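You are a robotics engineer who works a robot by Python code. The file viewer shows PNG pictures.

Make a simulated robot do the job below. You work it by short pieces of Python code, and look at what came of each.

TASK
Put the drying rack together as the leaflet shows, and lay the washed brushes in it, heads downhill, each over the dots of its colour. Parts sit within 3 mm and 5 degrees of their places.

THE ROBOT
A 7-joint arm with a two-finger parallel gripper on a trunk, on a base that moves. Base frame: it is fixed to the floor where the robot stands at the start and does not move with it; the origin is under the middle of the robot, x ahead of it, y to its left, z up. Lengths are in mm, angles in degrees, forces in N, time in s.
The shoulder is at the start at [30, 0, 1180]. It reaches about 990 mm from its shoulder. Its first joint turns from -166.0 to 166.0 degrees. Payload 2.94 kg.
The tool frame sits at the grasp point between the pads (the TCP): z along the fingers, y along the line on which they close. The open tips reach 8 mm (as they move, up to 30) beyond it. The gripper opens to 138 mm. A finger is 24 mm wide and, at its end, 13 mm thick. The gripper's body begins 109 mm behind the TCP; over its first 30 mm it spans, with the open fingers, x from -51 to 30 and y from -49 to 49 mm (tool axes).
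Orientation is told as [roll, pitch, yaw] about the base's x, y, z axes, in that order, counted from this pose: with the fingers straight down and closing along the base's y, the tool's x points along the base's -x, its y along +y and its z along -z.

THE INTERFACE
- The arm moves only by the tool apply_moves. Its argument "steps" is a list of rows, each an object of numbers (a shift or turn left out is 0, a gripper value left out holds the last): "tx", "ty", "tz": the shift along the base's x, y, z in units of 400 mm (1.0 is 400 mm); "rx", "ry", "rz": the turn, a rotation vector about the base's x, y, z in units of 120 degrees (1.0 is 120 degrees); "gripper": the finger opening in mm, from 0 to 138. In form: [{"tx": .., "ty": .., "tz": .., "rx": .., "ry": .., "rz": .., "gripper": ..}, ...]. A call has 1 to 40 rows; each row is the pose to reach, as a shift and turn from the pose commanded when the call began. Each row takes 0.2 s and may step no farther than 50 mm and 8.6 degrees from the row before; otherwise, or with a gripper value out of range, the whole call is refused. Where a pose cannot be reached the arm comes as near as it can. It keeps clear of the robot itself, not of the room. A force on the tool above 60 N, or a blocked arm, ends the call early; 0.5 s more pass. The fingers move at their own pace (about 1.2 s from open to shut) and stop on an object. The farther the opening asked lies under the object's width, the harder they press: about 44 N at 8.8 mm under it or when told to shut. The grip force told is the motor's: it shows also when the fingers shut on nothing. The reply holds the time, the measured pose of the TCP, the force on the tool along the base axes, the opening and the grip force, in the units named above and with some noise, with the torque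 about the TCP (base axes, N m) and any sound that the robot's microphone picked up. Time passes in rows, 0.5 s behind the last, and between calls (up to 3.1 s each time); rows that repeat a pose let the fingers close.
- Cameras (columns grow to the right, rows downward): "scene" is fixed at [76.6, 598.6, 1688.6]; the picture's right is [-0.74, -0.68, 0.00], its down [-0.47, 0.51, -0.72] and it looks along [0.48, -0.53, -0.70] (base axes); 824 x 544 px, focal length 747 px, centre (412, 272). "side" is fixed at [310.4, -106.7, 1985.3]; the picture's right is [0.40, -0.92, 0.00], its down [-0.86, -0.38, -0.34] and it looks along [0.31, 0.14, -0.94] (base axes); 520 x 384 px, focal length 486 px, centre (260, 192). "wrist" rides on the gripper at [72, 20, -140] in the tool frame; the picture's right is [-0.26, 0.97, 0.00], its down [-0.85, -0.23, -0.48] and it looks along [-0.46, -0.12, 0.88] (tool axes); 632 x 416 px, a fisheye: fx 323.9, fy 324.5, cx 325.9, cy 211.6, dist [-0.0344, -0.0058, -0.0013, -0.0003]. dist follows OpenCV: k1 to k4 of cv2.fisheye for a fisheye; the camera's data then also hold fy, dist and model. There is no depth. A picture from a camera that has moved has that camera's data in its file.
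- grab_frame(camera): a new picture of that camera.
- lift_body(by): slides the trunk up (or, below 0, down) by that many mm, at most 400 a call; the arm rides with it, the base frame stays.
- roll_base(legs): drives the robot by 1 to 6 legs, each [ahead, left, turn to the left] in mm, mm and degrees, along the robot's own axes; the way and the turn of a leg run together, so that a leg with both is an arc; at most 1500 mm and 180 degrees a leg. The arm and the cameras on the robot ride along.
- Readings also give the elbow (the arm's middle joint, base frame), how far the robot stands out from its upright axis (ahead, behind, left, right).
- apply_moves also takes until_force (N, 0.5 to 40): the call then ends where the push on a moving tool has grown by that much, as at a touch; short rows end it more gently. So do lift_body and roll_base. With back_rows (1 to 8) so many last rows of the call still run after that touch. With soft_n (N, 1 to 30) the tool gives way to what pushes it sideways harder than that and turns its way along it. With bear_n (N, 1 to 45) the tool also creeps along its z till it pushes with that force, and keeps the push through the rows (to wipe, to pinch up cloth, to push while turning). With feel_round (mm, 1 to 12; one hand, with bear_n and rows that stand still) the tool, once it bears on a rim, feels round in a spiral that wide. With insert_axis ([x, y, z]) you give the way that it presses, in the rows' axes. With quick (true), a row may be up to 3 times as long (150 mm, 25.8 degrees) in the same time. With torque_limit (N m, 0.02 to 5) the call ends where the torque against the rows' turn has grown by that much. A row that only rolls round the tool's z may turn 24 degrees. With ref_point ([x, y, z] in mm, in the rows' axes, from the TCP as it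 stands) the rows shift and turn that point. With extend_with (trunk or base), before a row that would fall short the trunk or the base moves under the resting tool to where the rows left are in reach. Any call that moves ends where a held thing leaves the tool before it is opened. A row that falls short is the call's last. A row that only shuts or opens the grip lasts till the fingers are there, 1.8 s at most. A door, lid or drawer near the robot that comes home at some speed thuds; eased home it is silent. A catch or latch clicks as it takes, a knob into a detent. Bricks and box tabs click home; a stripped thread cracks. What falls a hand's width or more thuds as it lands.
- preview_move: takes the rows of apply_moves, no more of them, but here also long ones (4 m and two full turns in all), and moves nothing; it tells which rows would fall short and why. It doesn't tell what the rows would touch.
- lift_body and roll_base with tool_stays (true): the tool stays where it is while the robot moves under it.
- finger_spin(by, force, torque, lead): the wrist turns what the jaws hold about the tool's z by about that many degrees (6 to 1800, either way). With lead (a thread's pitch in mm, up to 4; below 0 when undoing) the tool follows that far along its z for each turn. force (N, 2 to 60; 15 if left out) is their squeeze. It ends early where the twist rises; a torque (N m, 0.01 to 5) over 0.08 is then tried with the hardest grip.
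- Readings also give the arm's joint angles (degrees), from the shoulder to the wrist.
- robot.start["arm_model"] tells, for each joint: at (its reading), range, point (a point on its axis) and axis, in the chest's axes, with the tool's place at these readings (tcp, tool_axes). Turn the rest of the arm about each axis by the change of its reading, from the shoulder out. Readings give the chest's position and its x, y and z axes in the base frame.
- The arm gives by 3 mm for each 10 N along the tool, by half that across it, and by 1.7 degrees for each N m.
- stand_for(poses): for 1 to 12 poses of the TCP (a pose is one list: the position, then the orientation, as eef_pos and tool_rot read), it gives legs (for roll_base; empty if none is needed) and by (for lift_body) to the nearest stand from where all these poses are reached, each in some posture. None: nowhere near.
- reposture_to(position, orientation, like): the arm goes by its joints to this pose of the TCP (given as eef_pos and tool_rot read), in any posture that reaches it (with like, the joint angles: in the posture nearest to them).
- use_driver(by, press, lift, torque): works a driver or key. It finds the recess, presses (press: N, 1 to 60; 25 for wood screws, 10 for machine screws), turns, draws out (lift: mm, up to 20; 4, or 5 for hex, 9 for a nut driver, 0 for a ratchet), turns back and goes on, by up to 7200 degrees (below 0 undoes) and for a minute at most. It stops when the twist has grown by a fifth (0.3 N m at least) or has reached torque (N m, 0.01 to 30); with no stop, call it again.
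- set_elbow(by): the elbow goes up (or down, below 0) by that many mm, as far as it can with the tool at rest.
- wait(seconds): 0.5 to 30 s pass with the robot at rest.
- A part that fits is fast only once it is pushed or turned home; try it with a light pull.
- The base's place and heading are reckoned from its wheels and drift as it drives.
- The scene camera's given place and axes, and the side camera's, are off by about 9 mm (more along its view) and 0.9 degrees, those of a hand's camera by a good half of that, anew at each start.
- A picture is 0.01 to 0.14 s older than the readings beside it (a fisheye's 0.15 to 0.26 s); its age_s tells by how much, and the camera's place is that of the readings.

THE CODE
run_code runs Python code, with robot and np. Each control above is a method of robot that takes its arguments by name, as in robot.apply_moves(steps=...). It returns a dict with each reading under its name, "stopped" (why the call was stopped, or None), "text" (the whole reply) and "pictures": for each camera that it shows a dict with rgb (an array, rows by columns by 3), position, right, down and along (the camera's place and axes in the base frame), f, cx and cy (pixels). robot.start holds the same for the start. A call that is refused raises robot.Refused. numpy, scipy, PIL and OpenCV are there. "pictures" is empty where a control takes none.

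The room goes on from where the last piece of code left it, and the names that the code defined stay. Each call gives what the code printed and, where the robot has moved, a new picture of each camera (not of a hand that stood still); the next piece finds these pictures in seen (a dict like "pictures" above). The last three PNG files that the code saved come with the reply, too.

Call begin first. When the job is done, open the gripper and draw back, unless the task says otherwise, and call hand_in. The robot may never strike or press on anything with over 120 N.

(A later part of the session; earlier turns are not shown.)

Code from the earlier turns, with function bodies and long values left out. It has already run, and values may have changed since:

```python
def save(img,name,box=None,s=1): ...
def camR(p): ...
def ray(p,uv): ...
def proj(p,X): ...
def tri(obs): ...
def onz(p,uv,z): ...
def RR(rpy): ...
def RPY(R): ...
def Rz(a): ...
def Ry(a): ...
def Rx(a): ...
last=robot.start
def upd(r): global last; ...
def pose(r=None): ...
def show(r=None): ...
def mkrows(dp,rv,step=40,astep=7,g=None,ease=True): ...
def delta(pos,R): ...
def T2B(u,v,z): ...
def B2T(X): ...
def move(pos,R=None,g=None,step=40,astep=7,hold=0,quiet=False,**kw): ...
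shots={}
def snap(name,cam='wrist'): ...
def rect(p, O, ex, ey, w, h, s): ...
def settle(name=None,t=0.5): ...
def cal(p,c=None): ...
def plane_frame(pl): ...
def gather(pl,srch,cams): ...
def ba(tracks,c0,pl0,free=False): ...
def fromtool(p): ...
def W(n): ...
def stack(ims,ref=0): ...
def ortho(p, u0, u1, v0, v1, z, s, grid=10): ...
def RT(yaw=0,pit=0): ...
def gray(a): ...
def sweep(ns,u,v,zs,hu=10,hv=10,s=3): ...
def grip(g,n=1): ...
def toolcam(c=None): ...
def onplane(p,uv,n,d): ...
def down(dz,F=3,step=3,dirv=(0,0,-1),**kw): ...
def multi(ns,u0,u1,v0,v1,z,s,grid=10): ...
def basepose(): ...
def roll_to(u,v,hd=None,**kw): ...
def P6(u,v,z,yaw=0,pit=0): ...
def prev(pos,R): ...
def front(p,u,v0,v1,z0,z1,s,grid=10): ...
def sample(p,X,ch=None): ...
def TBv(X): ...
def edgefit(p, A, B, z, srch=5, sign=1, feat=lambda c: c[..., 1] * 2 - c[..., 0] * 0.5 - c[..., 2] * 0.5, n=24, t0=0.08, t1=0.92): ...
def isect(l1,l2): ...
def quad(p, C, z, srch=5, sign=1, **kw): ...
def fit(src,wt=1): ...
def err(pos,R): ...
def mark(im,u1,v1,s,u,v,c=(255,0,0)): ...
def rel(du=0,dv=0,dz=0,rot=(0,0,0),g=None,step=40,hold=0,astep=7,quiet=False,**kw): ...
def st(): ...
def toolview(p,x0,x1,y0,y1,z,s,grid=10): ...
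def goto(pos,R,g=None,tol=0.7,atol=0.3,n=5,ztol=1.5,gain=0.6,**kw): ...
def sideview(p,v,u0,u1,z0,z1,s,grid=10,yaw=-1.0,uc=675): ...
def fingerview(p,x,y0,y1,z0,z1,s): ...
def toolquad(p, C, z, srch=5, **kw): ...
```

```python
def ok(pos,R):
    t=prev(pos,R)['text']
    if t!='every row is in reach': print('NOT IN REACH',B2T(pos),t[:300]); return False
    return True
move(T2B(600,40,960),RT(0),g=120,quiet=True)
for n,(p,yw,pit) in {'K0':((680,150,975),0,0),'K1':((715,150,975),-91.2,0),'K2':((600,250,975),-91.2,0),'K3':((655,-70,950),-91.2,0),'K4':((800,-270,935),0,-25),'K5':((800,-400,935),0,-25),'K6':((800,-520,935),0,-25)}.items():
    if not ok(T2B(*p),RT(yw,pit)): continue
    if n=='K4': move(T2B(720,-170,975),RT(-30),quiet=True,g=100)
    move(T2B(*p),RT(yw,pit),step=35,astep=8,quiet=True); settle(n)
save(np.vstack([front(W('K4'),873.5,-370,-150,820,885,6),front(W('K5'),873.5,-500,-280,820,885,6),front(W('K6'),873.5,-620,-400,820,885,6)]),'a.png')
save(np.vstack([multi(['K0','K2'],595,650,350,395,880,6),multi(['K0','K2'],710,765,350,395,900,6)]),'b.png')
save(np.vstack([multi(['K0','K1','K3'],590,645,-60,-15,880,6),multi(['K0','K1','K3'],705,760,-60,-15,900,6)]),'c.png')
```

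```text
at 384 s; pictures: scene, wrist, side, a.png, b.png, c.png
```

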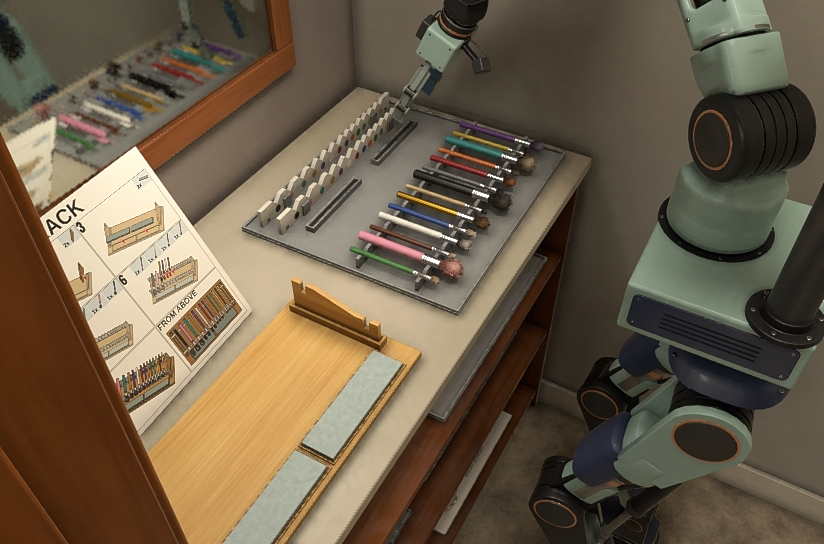

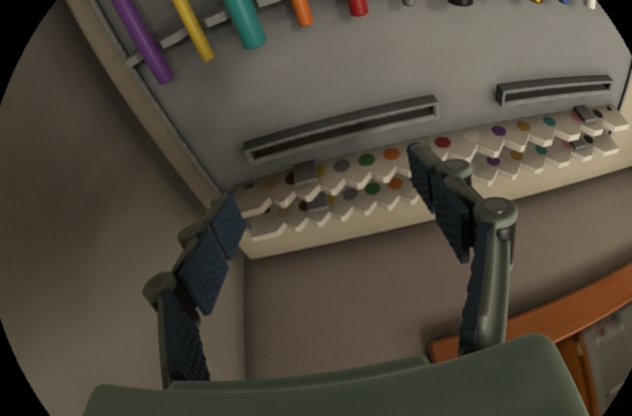

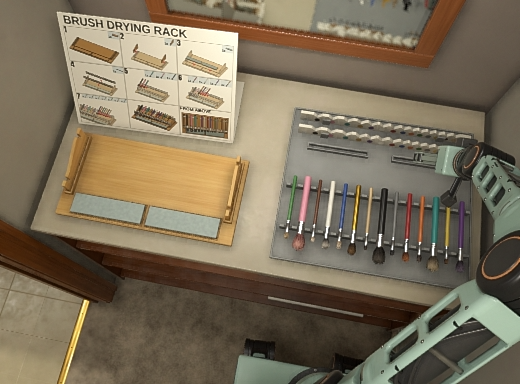

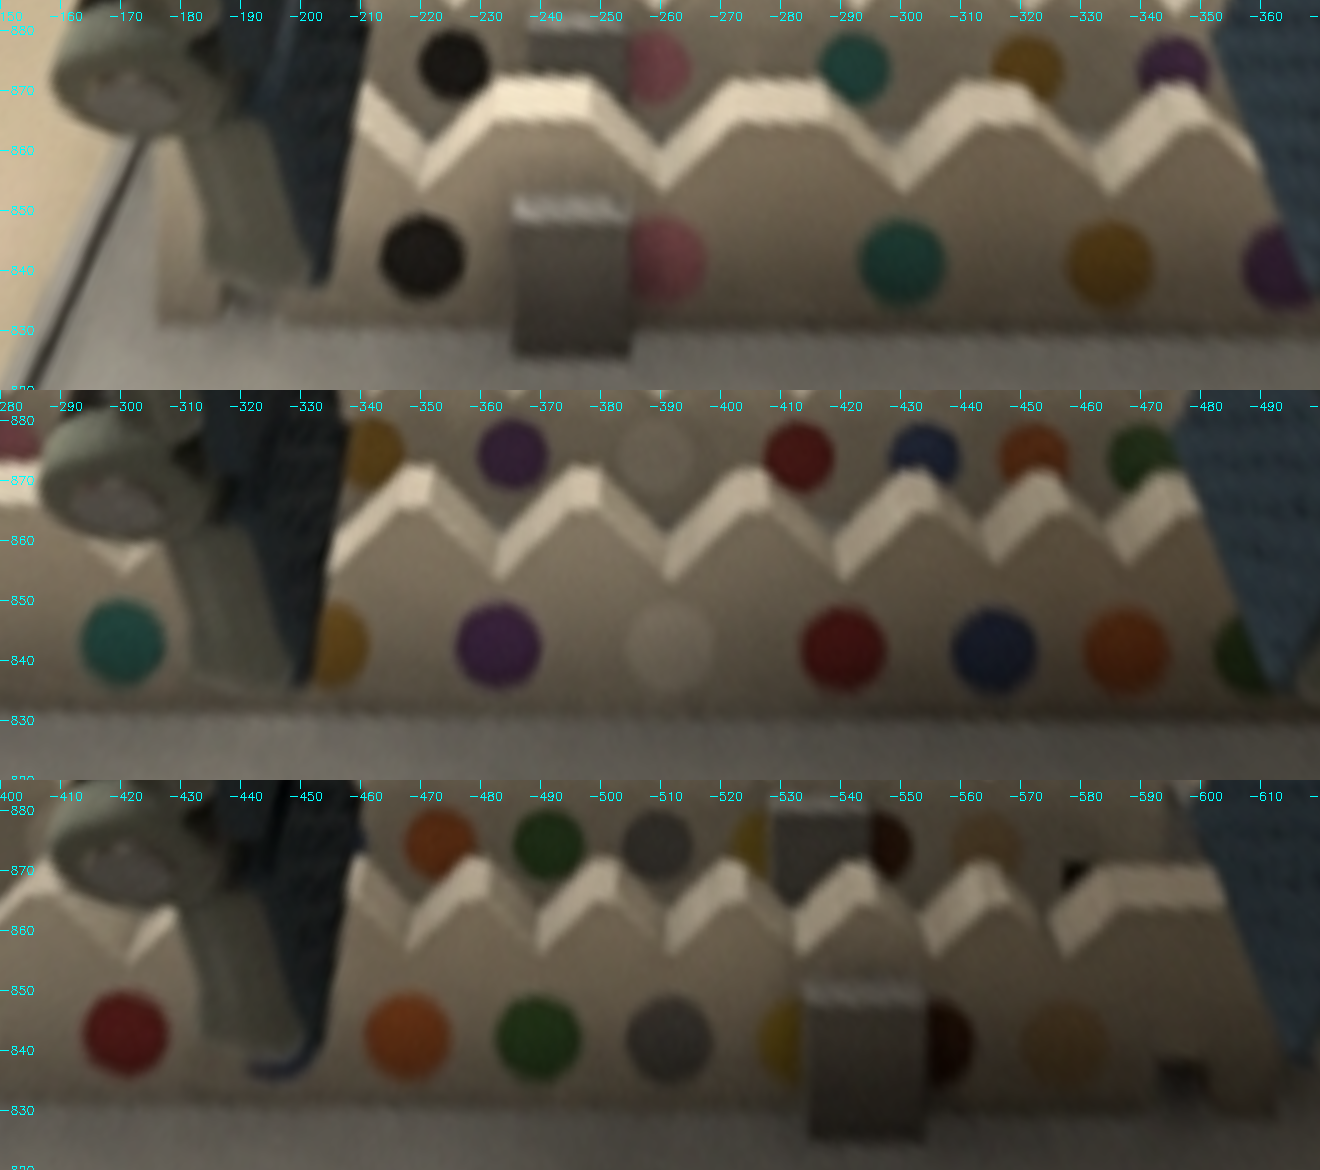

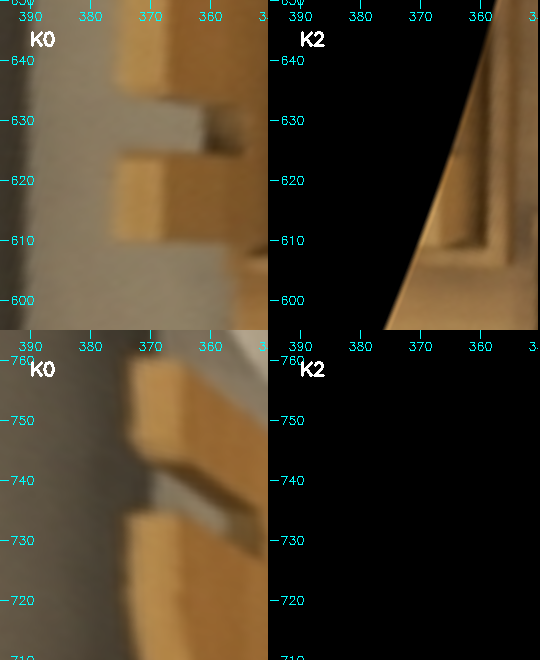

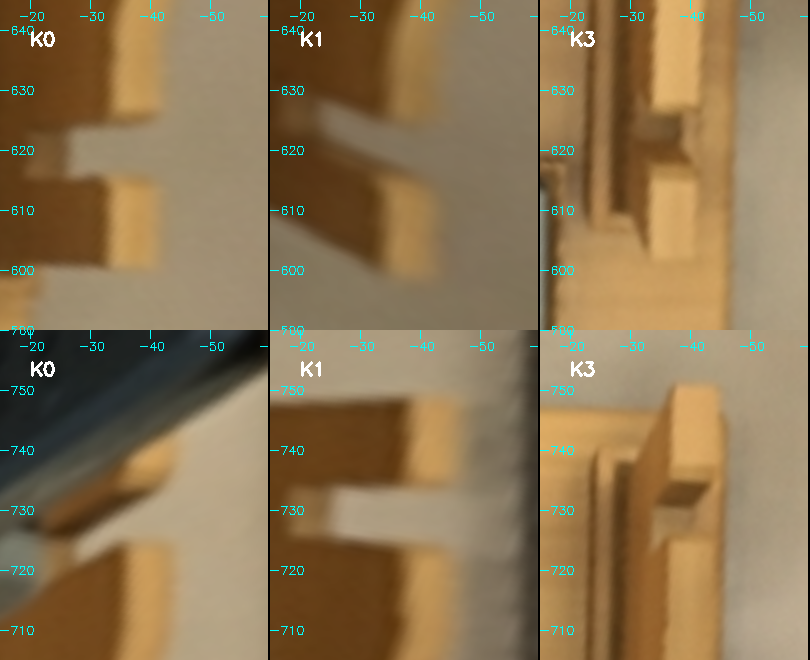

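```python
print(B2T(last['elbow']),last['joint angles'],last['stands out'])
for n,uv in [('wall/table far right',(245,258))]: print(B2T(onz(W('K6'),uv,826)))
print(B2T(onz(W('K6'),(150,100),826)))
```

```text
[ 428.   -472.16 1417.2 ] [43.5, 42.8, 23.9, 99.1, -13.5, 18.5, -16.8] [628.0, 283.0, 283.0, 296.0]
[1006.64 -666.15  826.  ]
[ 760.63 -635.07  826.  ]
at 384 s; pictures: none, as the robot has not moved
```

```python
move(T2B(820,-420,970),RT(-45,-10),g=24,quiet=True)
assert ok(T2B(878,-394,930),RT(-90))
move(T2B(878,-394.3,930),RT(-90),quiet=True)
goto(T2B(878,-394.3,905),RT(-90),step=12); settle('h')
t=B2T(pose()[0])
save(mark(ortho(W('h'),855,930,-620,-290,860,4),930,-290,4,t[0],t[1]),'a.png')
wh=lambda c:c.sum(-1)
print(edgefit(W('h'),(874,-600),(874,-310),860,3,-1,wh,40),edgefit(W('h'),(882,-600),(882,-310),860,3,1,wh,40))
```

```text
n 1 t 390.0 at [ 877.55 -393.64  904.5 ] yaw,pit,roll [-89.9   0.1  -0. ] F [-0.09  0.34 -0.02] T [-0.03 -0.02  0.02] g 24.3 0.0  []
(array([ 873.11, -600.  ]), array([ 875.69, -310.  ]), np.int64(35)) (array([ 881.35, -600.  ]), array([ 883.52, -310.  ]), np.int64(32))
at 391 s; pictures: scene, wrist, side, a.png
```

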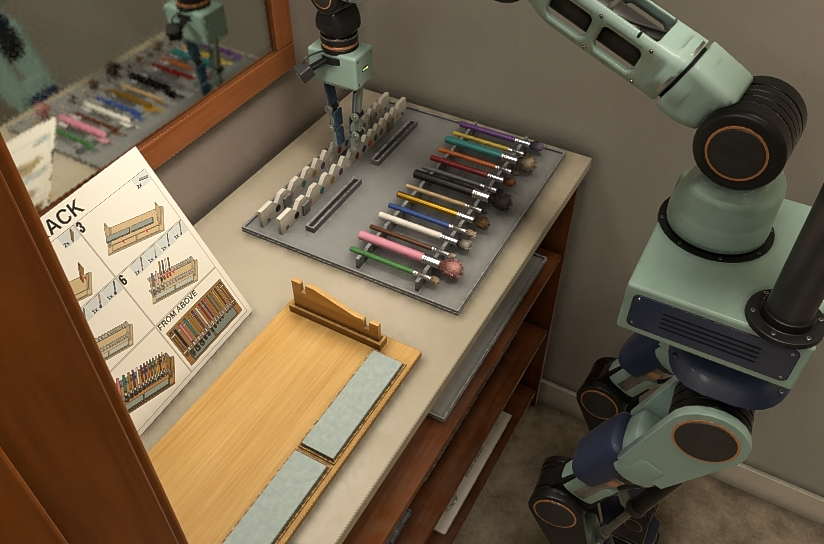

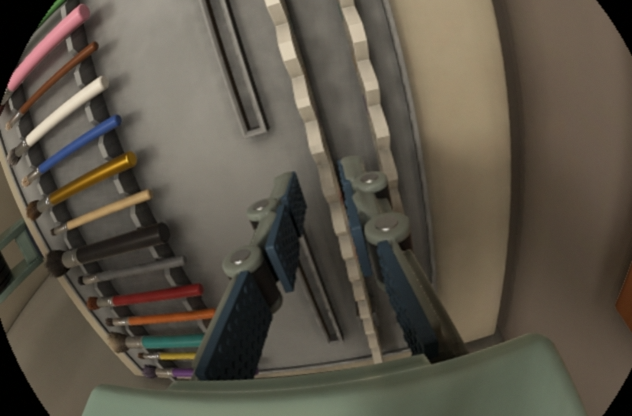

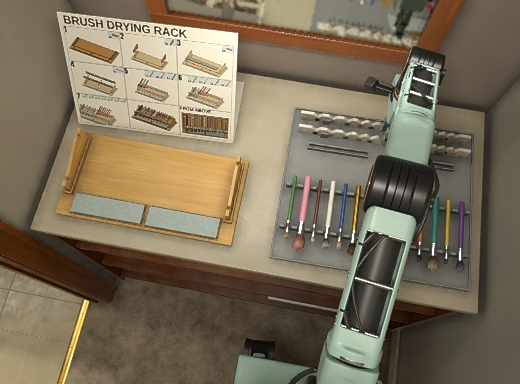

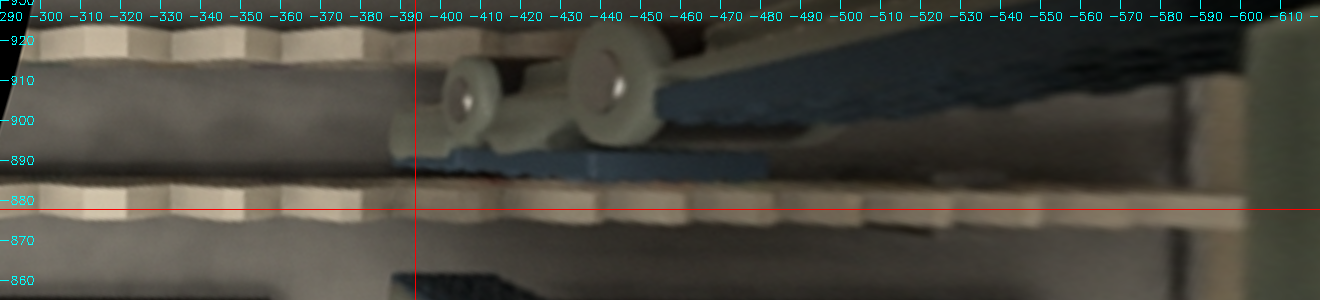

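```python
move(T2B(878.9,-394.3,890),RT(-90.4),quiet=True,step=6)
move(T2B(878.9,-394.3,871),RT(-90.4),step=3,until_force=3,quiet=True); st()
grip(13); grip(2); settle('g'); st(); zg=pose()[0][2]
rel(dz=26,step=2.5,until_force=6); settle('h'); st()
```

```text
t 394.2 at [ 880.16 -394.36  870.5 ] yaw,pit,roll [-90.4   0.2   0.1] F [0.16 0.68 0.1 ] T [-0.    0.04  0.01] g 24.3 0.1  []
t 396.1 at [ 879.96 -393.91  870.1 ] yaw,pit,roll [-90.4   0.3   0.1] F [-1.97  0.24 -0.02] T [-0.03  0.08  0.1 ] g 7.9 43.7  []
t 399.1 at [ 881.99 -393.16  895.7 ] yaw,pit,roll [-90.5  -0.    0.2] F [ 0.05 -0.22 -1.2 ] T [-0.01  0.01 -0.02] g 7.9 44.2  []
t 399.6 at [ 881.6  -393.07  895.3 ] yaw,pit,roll [-90.4   0.1   0.2] F [-0.16  0.38 -1.24] T [ 0.01 -0.02 -0.02] g 7.9 43.7  []
at 400 s; pictures: scene, wrist, side
```

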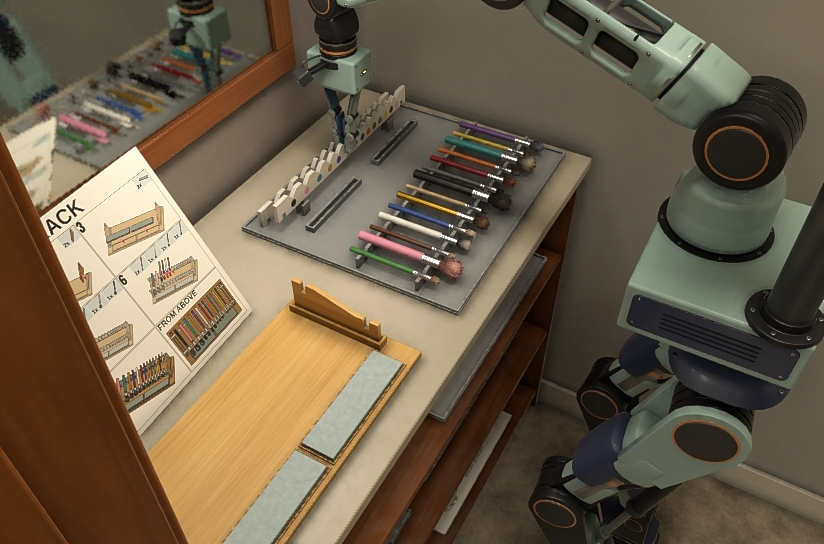

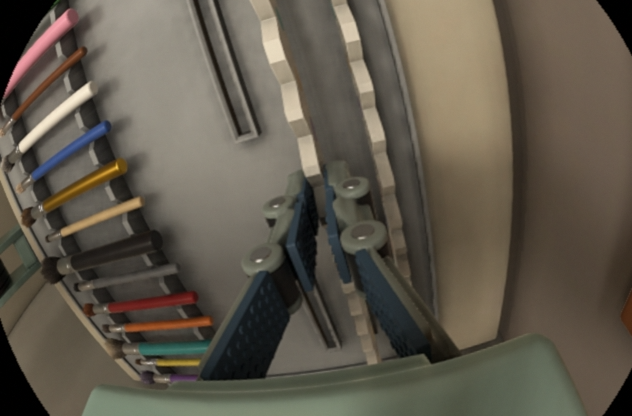

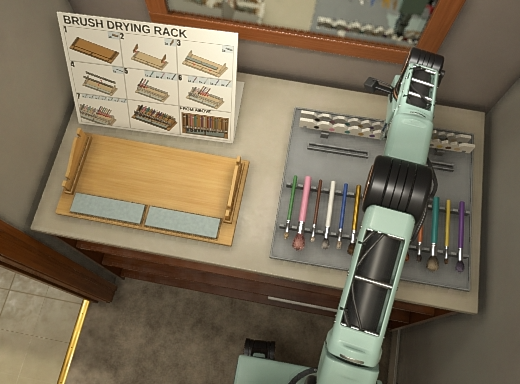

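```python
rel(du=-3,dz=30,step=8,quiet=True); rel(du=-30,dz=45,step=15,quiet=True); settle('h0')
move(T2B(735,-300,975),RT(-91.2),step=25,quiet=True)
assert ok(T2B(734.7,164.6,965),RT(-91.25))
move(T2B(734.7,164.6,970),RT(-91.25),step=25,quiet=True); settle('h'); st()
save(np.vstack([toolview(shots[n],-190,110,-20,20,6,4.5) for n in ('g','h0','h')]),'a.png')
save(ortho(W('h'),700,790,-60,290,835,4),'b.png')
```

```text
t 410.2 at [737.55 164.36 968.9 ] yaw,pit,roll [-91.5   -0.21   0.19] F [-0.46 -0.14 -1.12] T [0.   0.   0.01] g 7.9 43.6  []
at 410 s; pictures: scene, wrist, side, a.png, b.png
```

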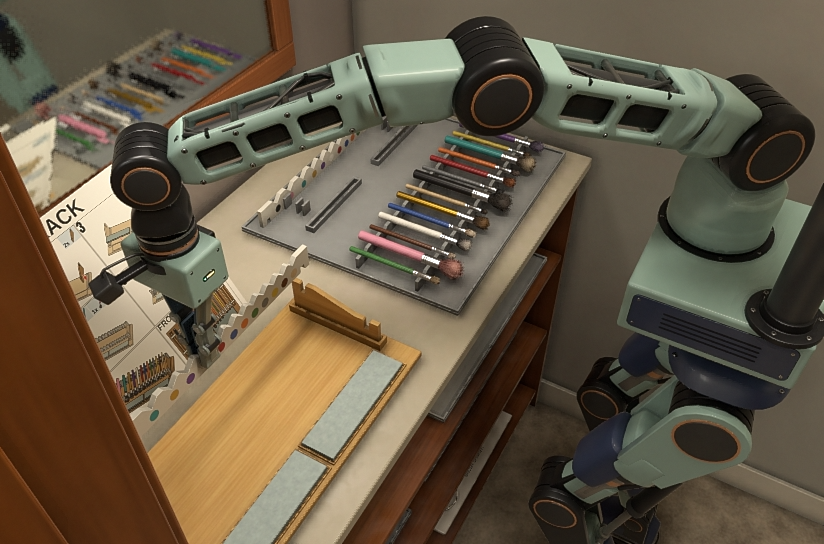

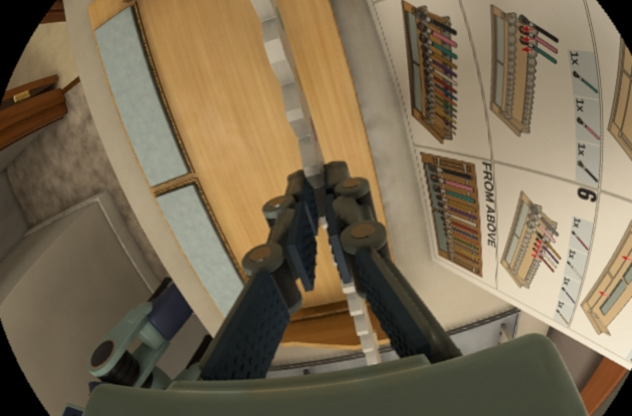

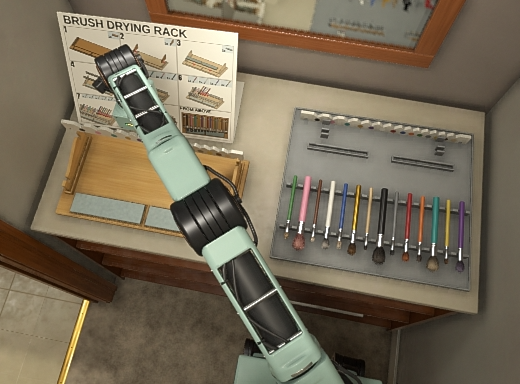

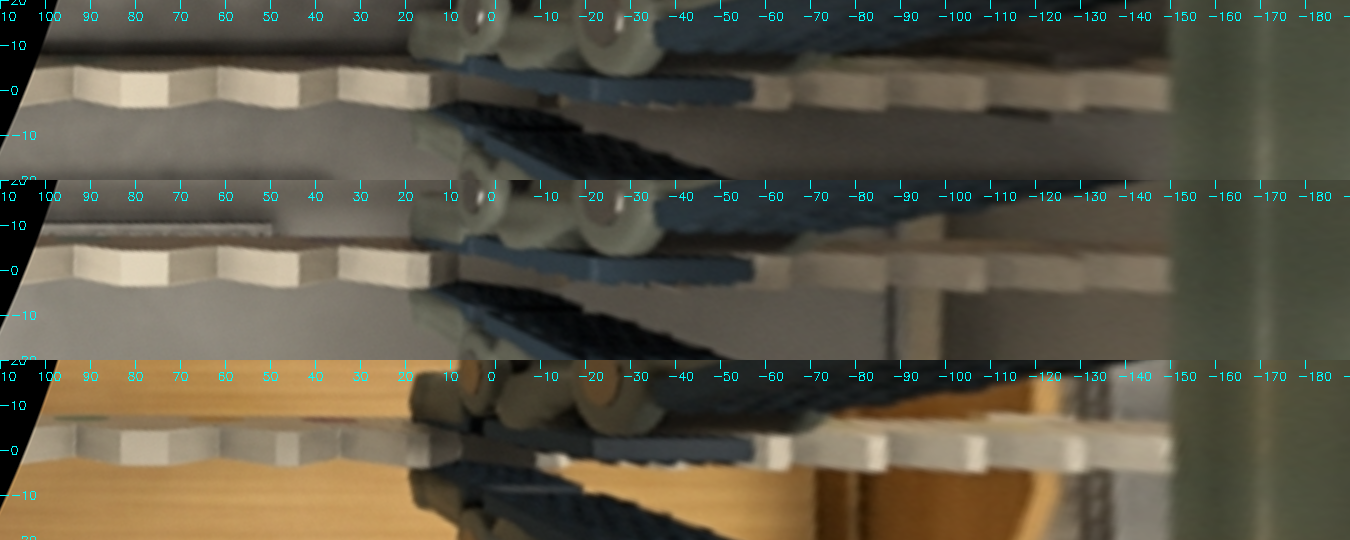

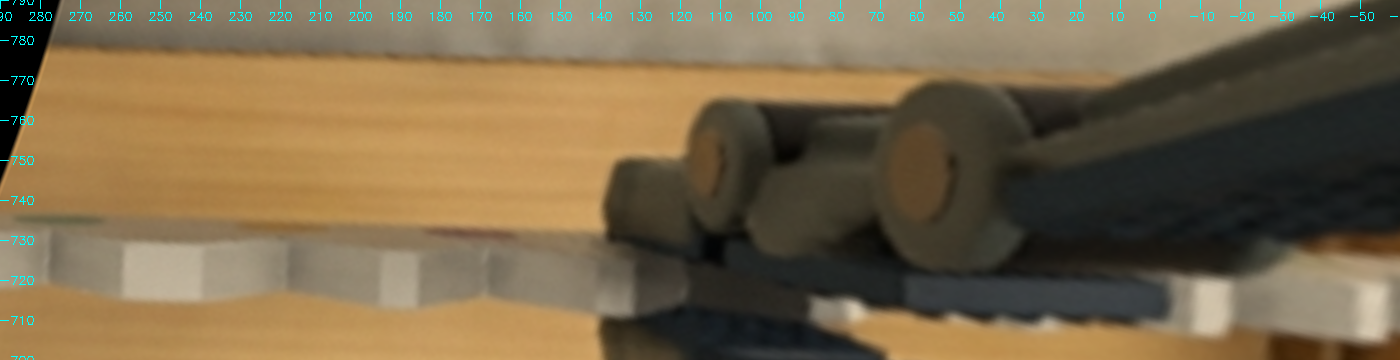

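```python
yel=lambda c:c[...,0]-c[...,2]
def faredge(p,v0,v1,z=832):
    A,B,n=edgefit(p,(774+(v0-165)*.022,v0),(774+(v1-165)*.022,v1),z,5,1,yel,40,0,1)
    sl=(B[0]-A[0])/(B[1]-A[1]); return round(A[0]+sl*(165-A[1]),2),round(-np.degrees(np.arctan(sl)),2),int(n)
print('K0',faredge(W('K0'),30,270)); print('K1',faredge(W('K1'),-10,260)); print('h',faredge(W('h'),10,270)); print('K3',faredge(W('K3'),-25,25))
save(np.hstack([np.vstack([multi(['K0'],715,765,355,385,z,9) for z in (900,902)]),np.vstack([multi(['K0','K1','K3'],705,755,-55,-25,z,9) for z in (900,902)])]),'a.png')
```

```text
K0 (np.float64(775.42), np.float64(-1.37), 36)
K1 (np.float64(774.45), np.float64(-1.45), 39)
h (np.float64(775.45), np.float64(-1.47), 39)
K3 (np.float64(777.04), np.float64(-1.65), 37)
at 410 s; pictures: a.png
```

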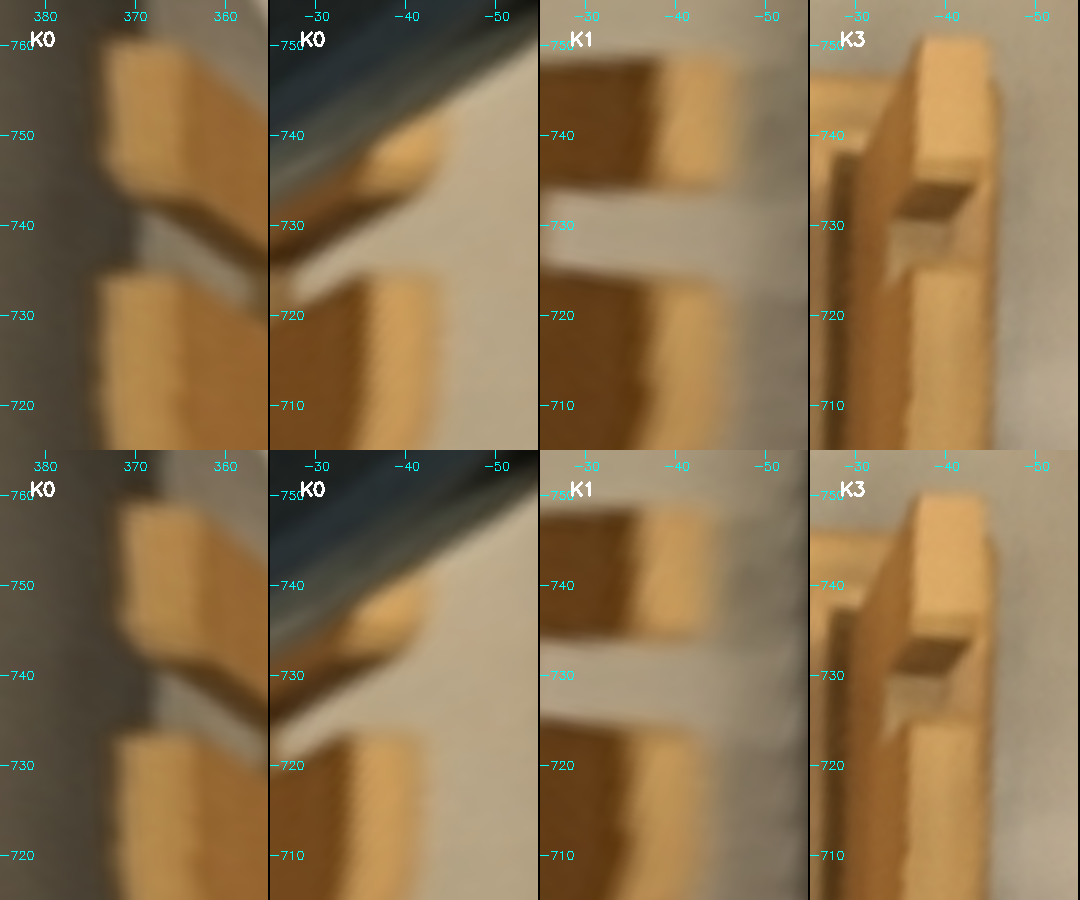

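```python
goto(T2B(735.0,162,948),RT(-91.2),step=8,tol=0.6,atol=0.2,n=7); settle('h'); st()
print(faredge(W('h'),20,260))
save(np.hstack([ortho(W('h'),690,770,-70,10,900,6),ortho(W('h'),690,770,-70,10,846,6)]),'a.png')
p=robot.grab_frame(camera='scene')['pictures']['scene']; save(p['rgb'],'b.png',(250,230,370,330),9)
p=robot.grab_frame(camera='side')['pictures']['side']; save(p['rgb'],'c.png',(50,100,270,200),6)
```

```text
n 3 t 413.9 at [734.73 162.06 947.2 ] yaw,pit,roll [-91.3  -0.1   0.1] F [-0.29 -0.29 -1.48] T [0.01 0.02 0.04] g 7.9 44.2  []
t 414.4 at [734.73 162.06 947.2 ] yaw,pit,roll [-91.3  -0.1   0.1] F [-0.19  0.36 -1.07] T [-0.01 -0.02 -0.02] g 7.9 43.3  []
(np.float64(774.45), np.float64(-1.43), 40)
at 414 s; pictures: scene, wrist, side, a.png, b.png, c.png
```

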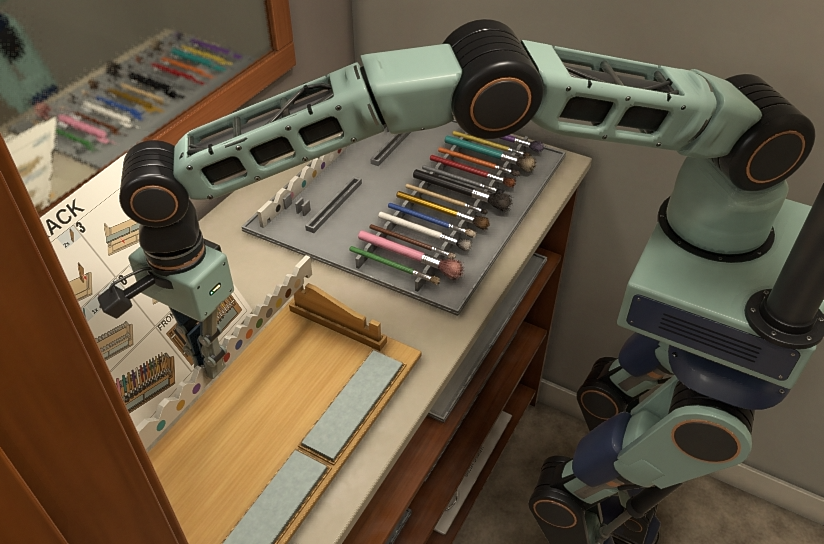

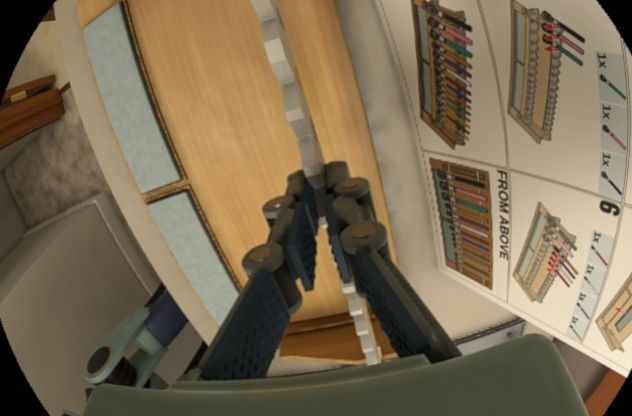

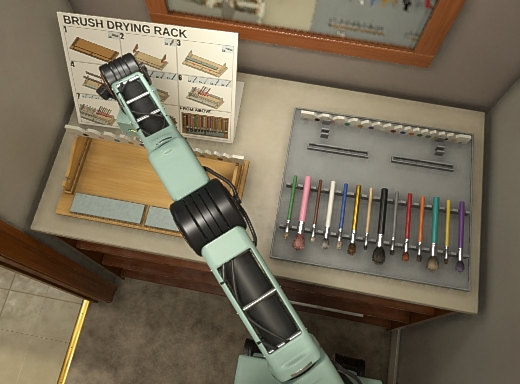

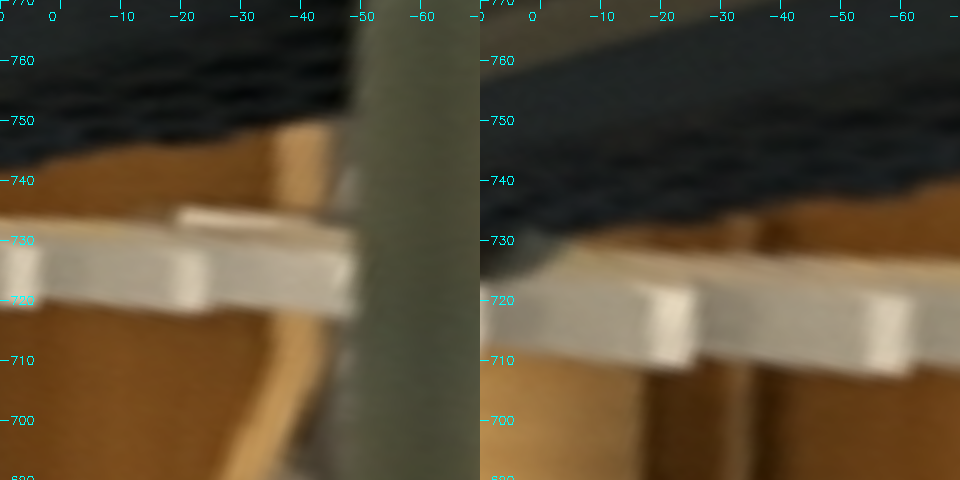

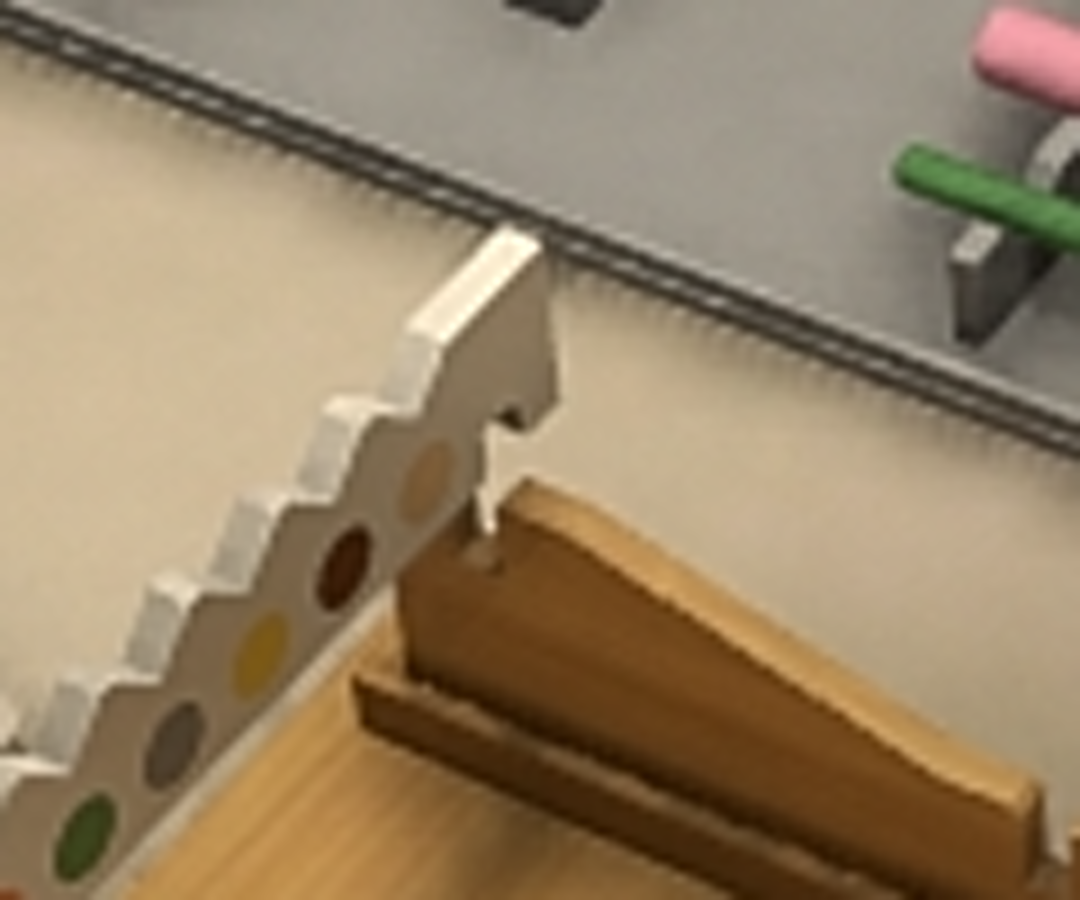

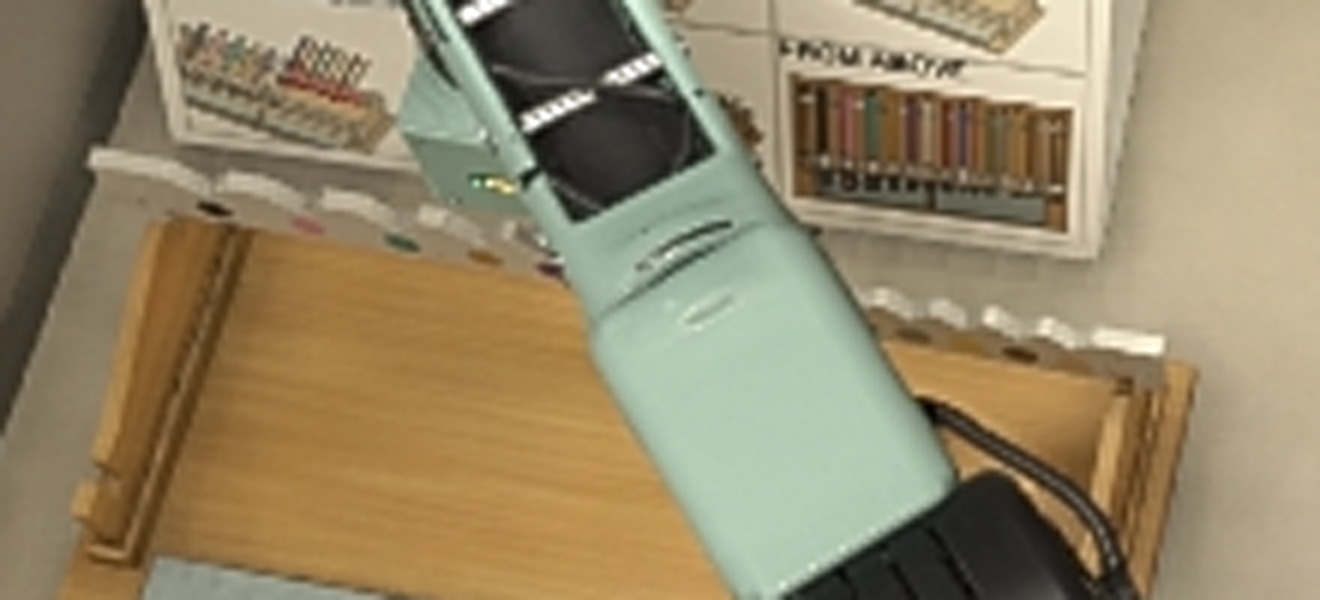

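```python
rel(du=-0.5,dz=-8,step=1.3,until_force=2.5)
for k in range(4):
    if last['stopped']: break
    rel(dz=-8,step=1.2,until_force=2.5)
settle('h'); st()
p=robot.grab_frame(camera='scene')['pictures']['scene']; save(p['rgb'],'b.png',(250,230,370,330),9)
```

```text
t 416.7 at [734.37 161.42 939.2 ] yaw,pit,roll [-91.3  -0.1   0.2] F [ 0.02  0.1  -0.8 ] T [-0.02  0.    0.03] g 7.9 43.9  []
t 418.9 at [735.77 162.12 931.9 ] yaw,pit,roll [-91.3  -0.1   0.1] F [ 0.   -0.41 -1.3 ] T [-0.03  0.02 -0.03] g 7.9 44.0  []
t 421.1 at [735.  162.3 920.9] yaw,pit,roll [-91.1  -0.1   0.1] F [ 0.51  0.39 -1.3 ] T [-0.04 -0.03  0.07] g 7.9 43.8  []
t 423.6 at [734.04 163.05 914.4 ] yaw,pit,roll [-91.1  -0.1   0.1] F [ 0.46  0.2  -1.1 ] T [-0.01 -0.04  0.  ] g 7.9 43.9 stopped in row 9: the force on the tool changed by as much as was asked; the commanded pose now lies on the row's line, as far along as the tool got []
t 424.1 at [733.85 162.68 914.8 ] yaw,pit,roll [-91.1  -0.2   0.1] F [ 0.98  0.6  -1.56] T [-0.02 -0.05  0.09] g 7.9 43.7  []
at 424 s; pictures: scene, wrist, side, b.png
```

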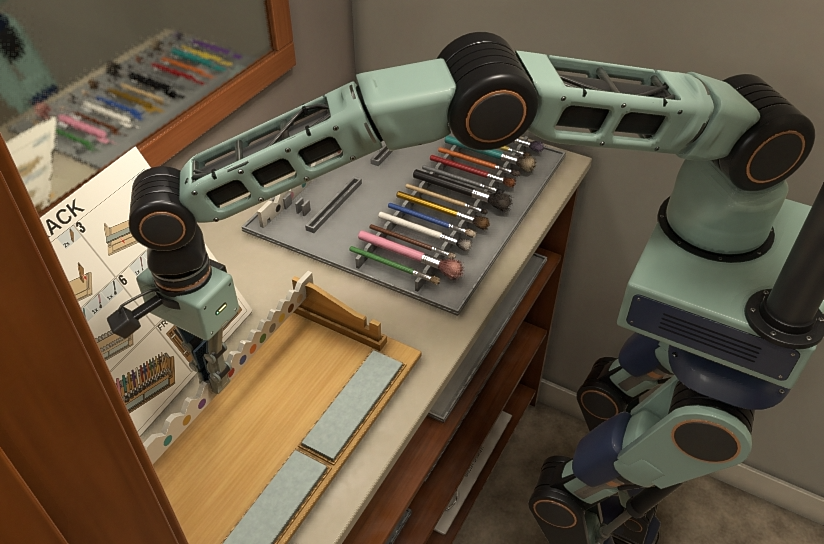

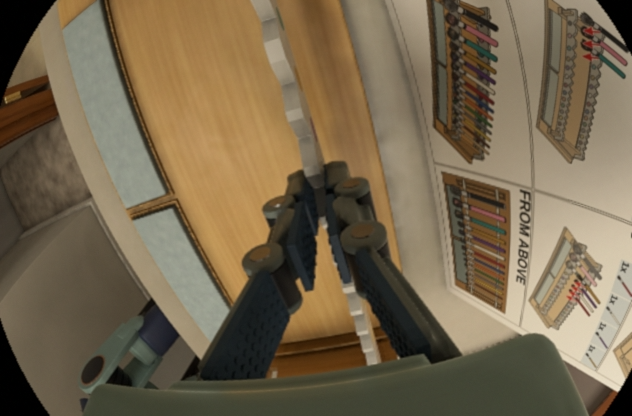

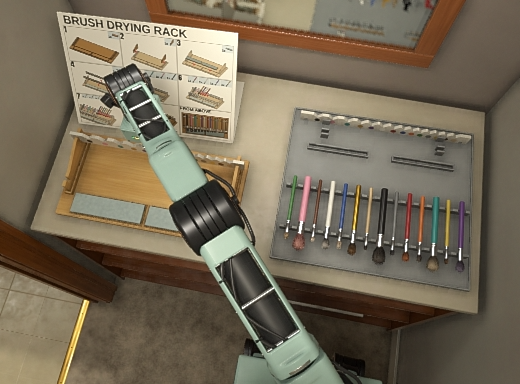

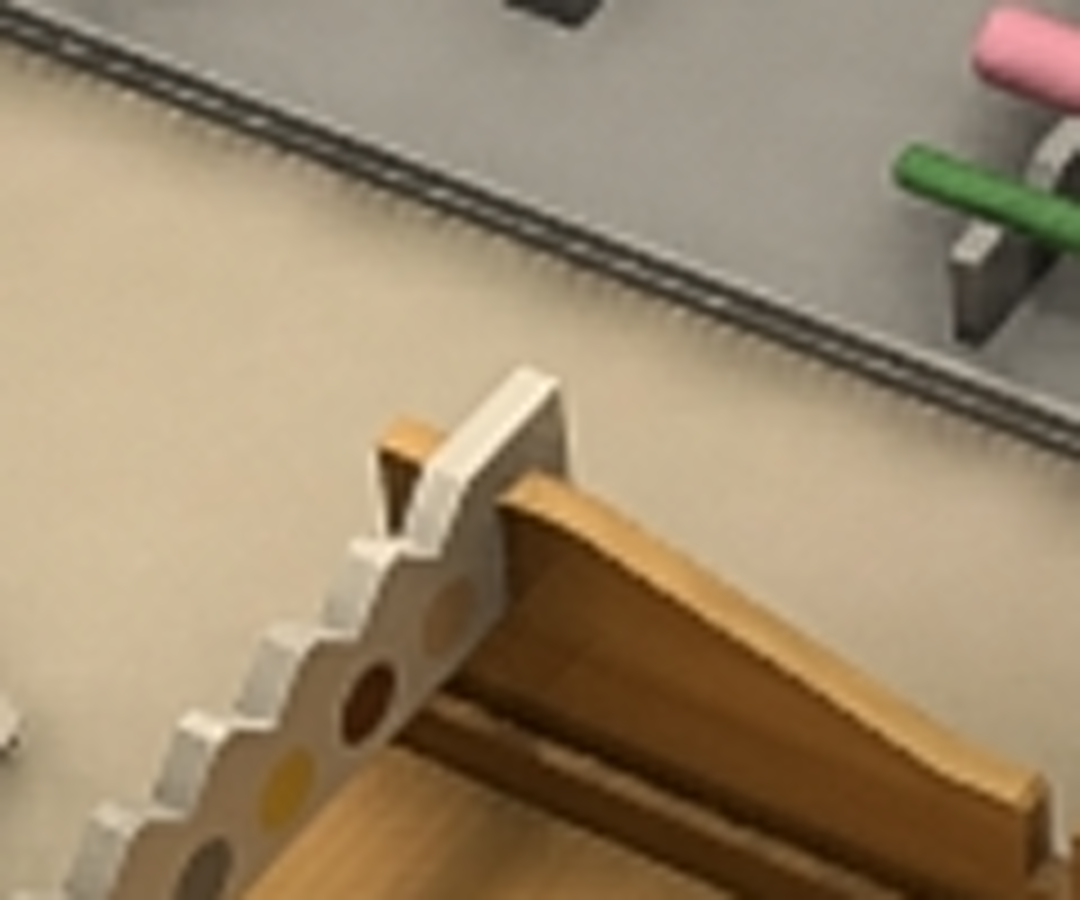

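```python
rel(dz=-6,step=0.8,until_force=7); settle('h'); zseat=pose()[0][2]; seat1=B2T(pose()[0]); print(faredge(W('h'),30,240))
grip(24); rel(dz=55,step=12)
move(T2B(735,-100,980),RT(-90.4),quiet=True)
move(T2B(860,-394,960),RT(-90.4),quiet=True)
print(ok(T2B(917,-394.3,930),RT(-90.4)),ok(T2B(917,-394.3,870),RT(-90.4)))
move(T2B(917,-394.3,925),RT(-90.4),quiet=True,step=20)
goto(T2B(917,-394.3,903),RT(-90.4),step=12); settle('h'); show()
t=B2T(pose()[0])
save(mark(ortho(W('h'),890,950,-620,-290,860,4),950,-290,4,t[0],t[1]),'a.png')
print(edgefit(W('h'),(912,-590),(914,-310),860,3,-1,wh,40),edgefit(W('h'),(920,-590),(922,-310),860,3,1,wh,40))
```

```text
t 426.8 at [734.83 162.03 913.9 ] yaw,pit,roll [-91.1  -0.1   0.1] F [-0.46  0.21  0.4 ] T [ 0.04 -0.01  0.01] g 7.9 43.3 stopped in row 10: the force on the tool changed by as much as was asked; the commanded pose now lies on the row's line, as far along as the tool got []
(np.float64(775.17), np.float64(-1.46), 38)
t 429.5 at [732.96 162.38 968.4 ] yaw,pit,roll [-91.1  -0.1   0.2] F [-1.09  0.16 -0.6 ] T [ 0.   -0.03  0.  ] g 24.3 0.6  []
True True
n 4 t 440.5 at [ 917.83 -394.67  903.6 ] yaw,pit,roll [-90.2   0.4  -0.1] F [ 0.19 -0.37 -0.17] T [ 0.05 -0.02 -0.01] g 24.0 0.1  []
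t 441.0 pos [984.5, -169.5, 903.6] rot [-0.4, -0.1, -76.7] F [-0.4, 0.7, 0.5] T [0.02, -0.03, 0.02] grip 24.0 0.1 q [5.8, 74.5, -7.3, 31.4, 7.2, 74.7, 80.2] stop None
(array([ 912.83, -590.01]), array([ 915.3 , -310.01]), np.int64(31)) (array([ 921.25, -590.01]), array([ 923.39, -310.01]), np.int64(24))
at 441 s; pictures: scene, wrist, side, a.png
```

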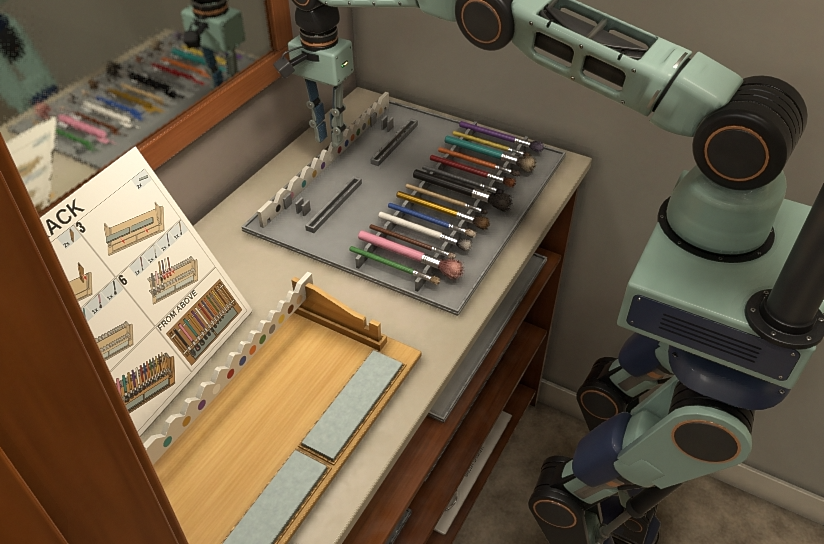

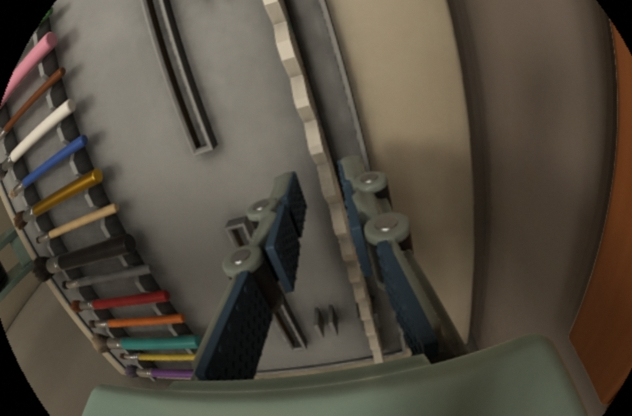

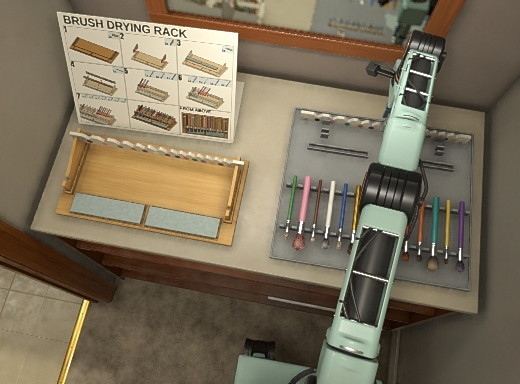

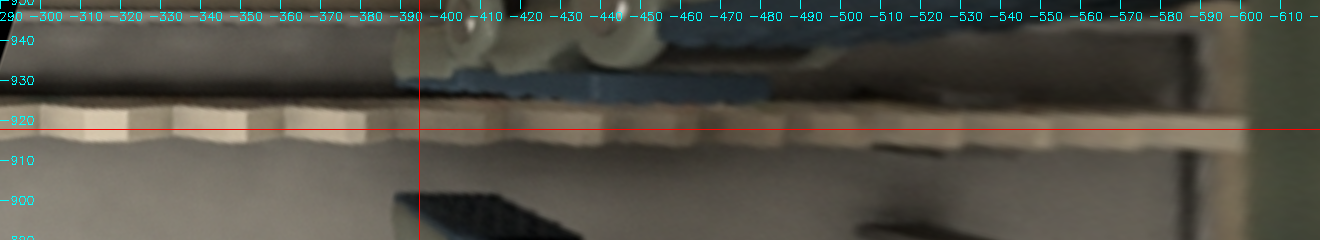

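```python
move(T2B(918.3,-394.5,871),RT(-90.25),step=3,until_force=3,quiet=True); st()
grip(13); grip(2); settle('g'); st(); zg=pose()[0][2]
rel(dz=26,step=2.5,until_force=6)
assert not last['stopped']
rel(du=-10,dz=25,step=8,quiet=True); rel(du=-60,dz=50,step=15,quiet=True); settle('h0')
move(T2B(650,-300,975),RT(-91.2),step=25,quiet=True)
move(T2B(625,165,970),RT(-91.2),step=25,quiet=True); settle('h'); st()
save(np.vstack([toolview(shots[n],-190,110,-20,20,zg-864.1,4.5) for n in ('g','h0','h')]),'a.png')
save(ortho(W('h'),530,790,-60,290,835,4),'b.png')
print(faredge(W('h'),60,240))
```

```text
t 444.0 at [ 917.8  -393.94  870.6 ] yaw,pit,roll [-90.2  -0.1   0.2] F [0.36 0.22 0.3 ] T [0.01 0.02 0.01] g 24.4 0.0  []
t 445.9 at [ 917.99 -393.99  870.5 ] yaw,pit,roll [-90.2  -0.1   0.2] F [ 0.69 -0.2  -0.03] T [ 0.02 -0.01  0.01] g 8.2 44.2  []
t 448.8 at [ 918.18 -393.62  896.7 ] yaw,pit,roll [-90.2  -0.1   0.2] F [ 0.05  0.19 -0.7 ] T [0.01 0.01 0.01] g 8.2 43.6  []
t 460.6 at [624.25 165.34 970.  ] yaw,pit,roll [-91.2  -0.    0.2] F [ 0.28  0.15 -0.94] T [0.   0.01 0.01] g 8.2 44.2  []
(np.float64(774.29), np.float64(-1.54), 39)
at 461 s; pictures: scene, wrist, side, a.png, b.png
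```

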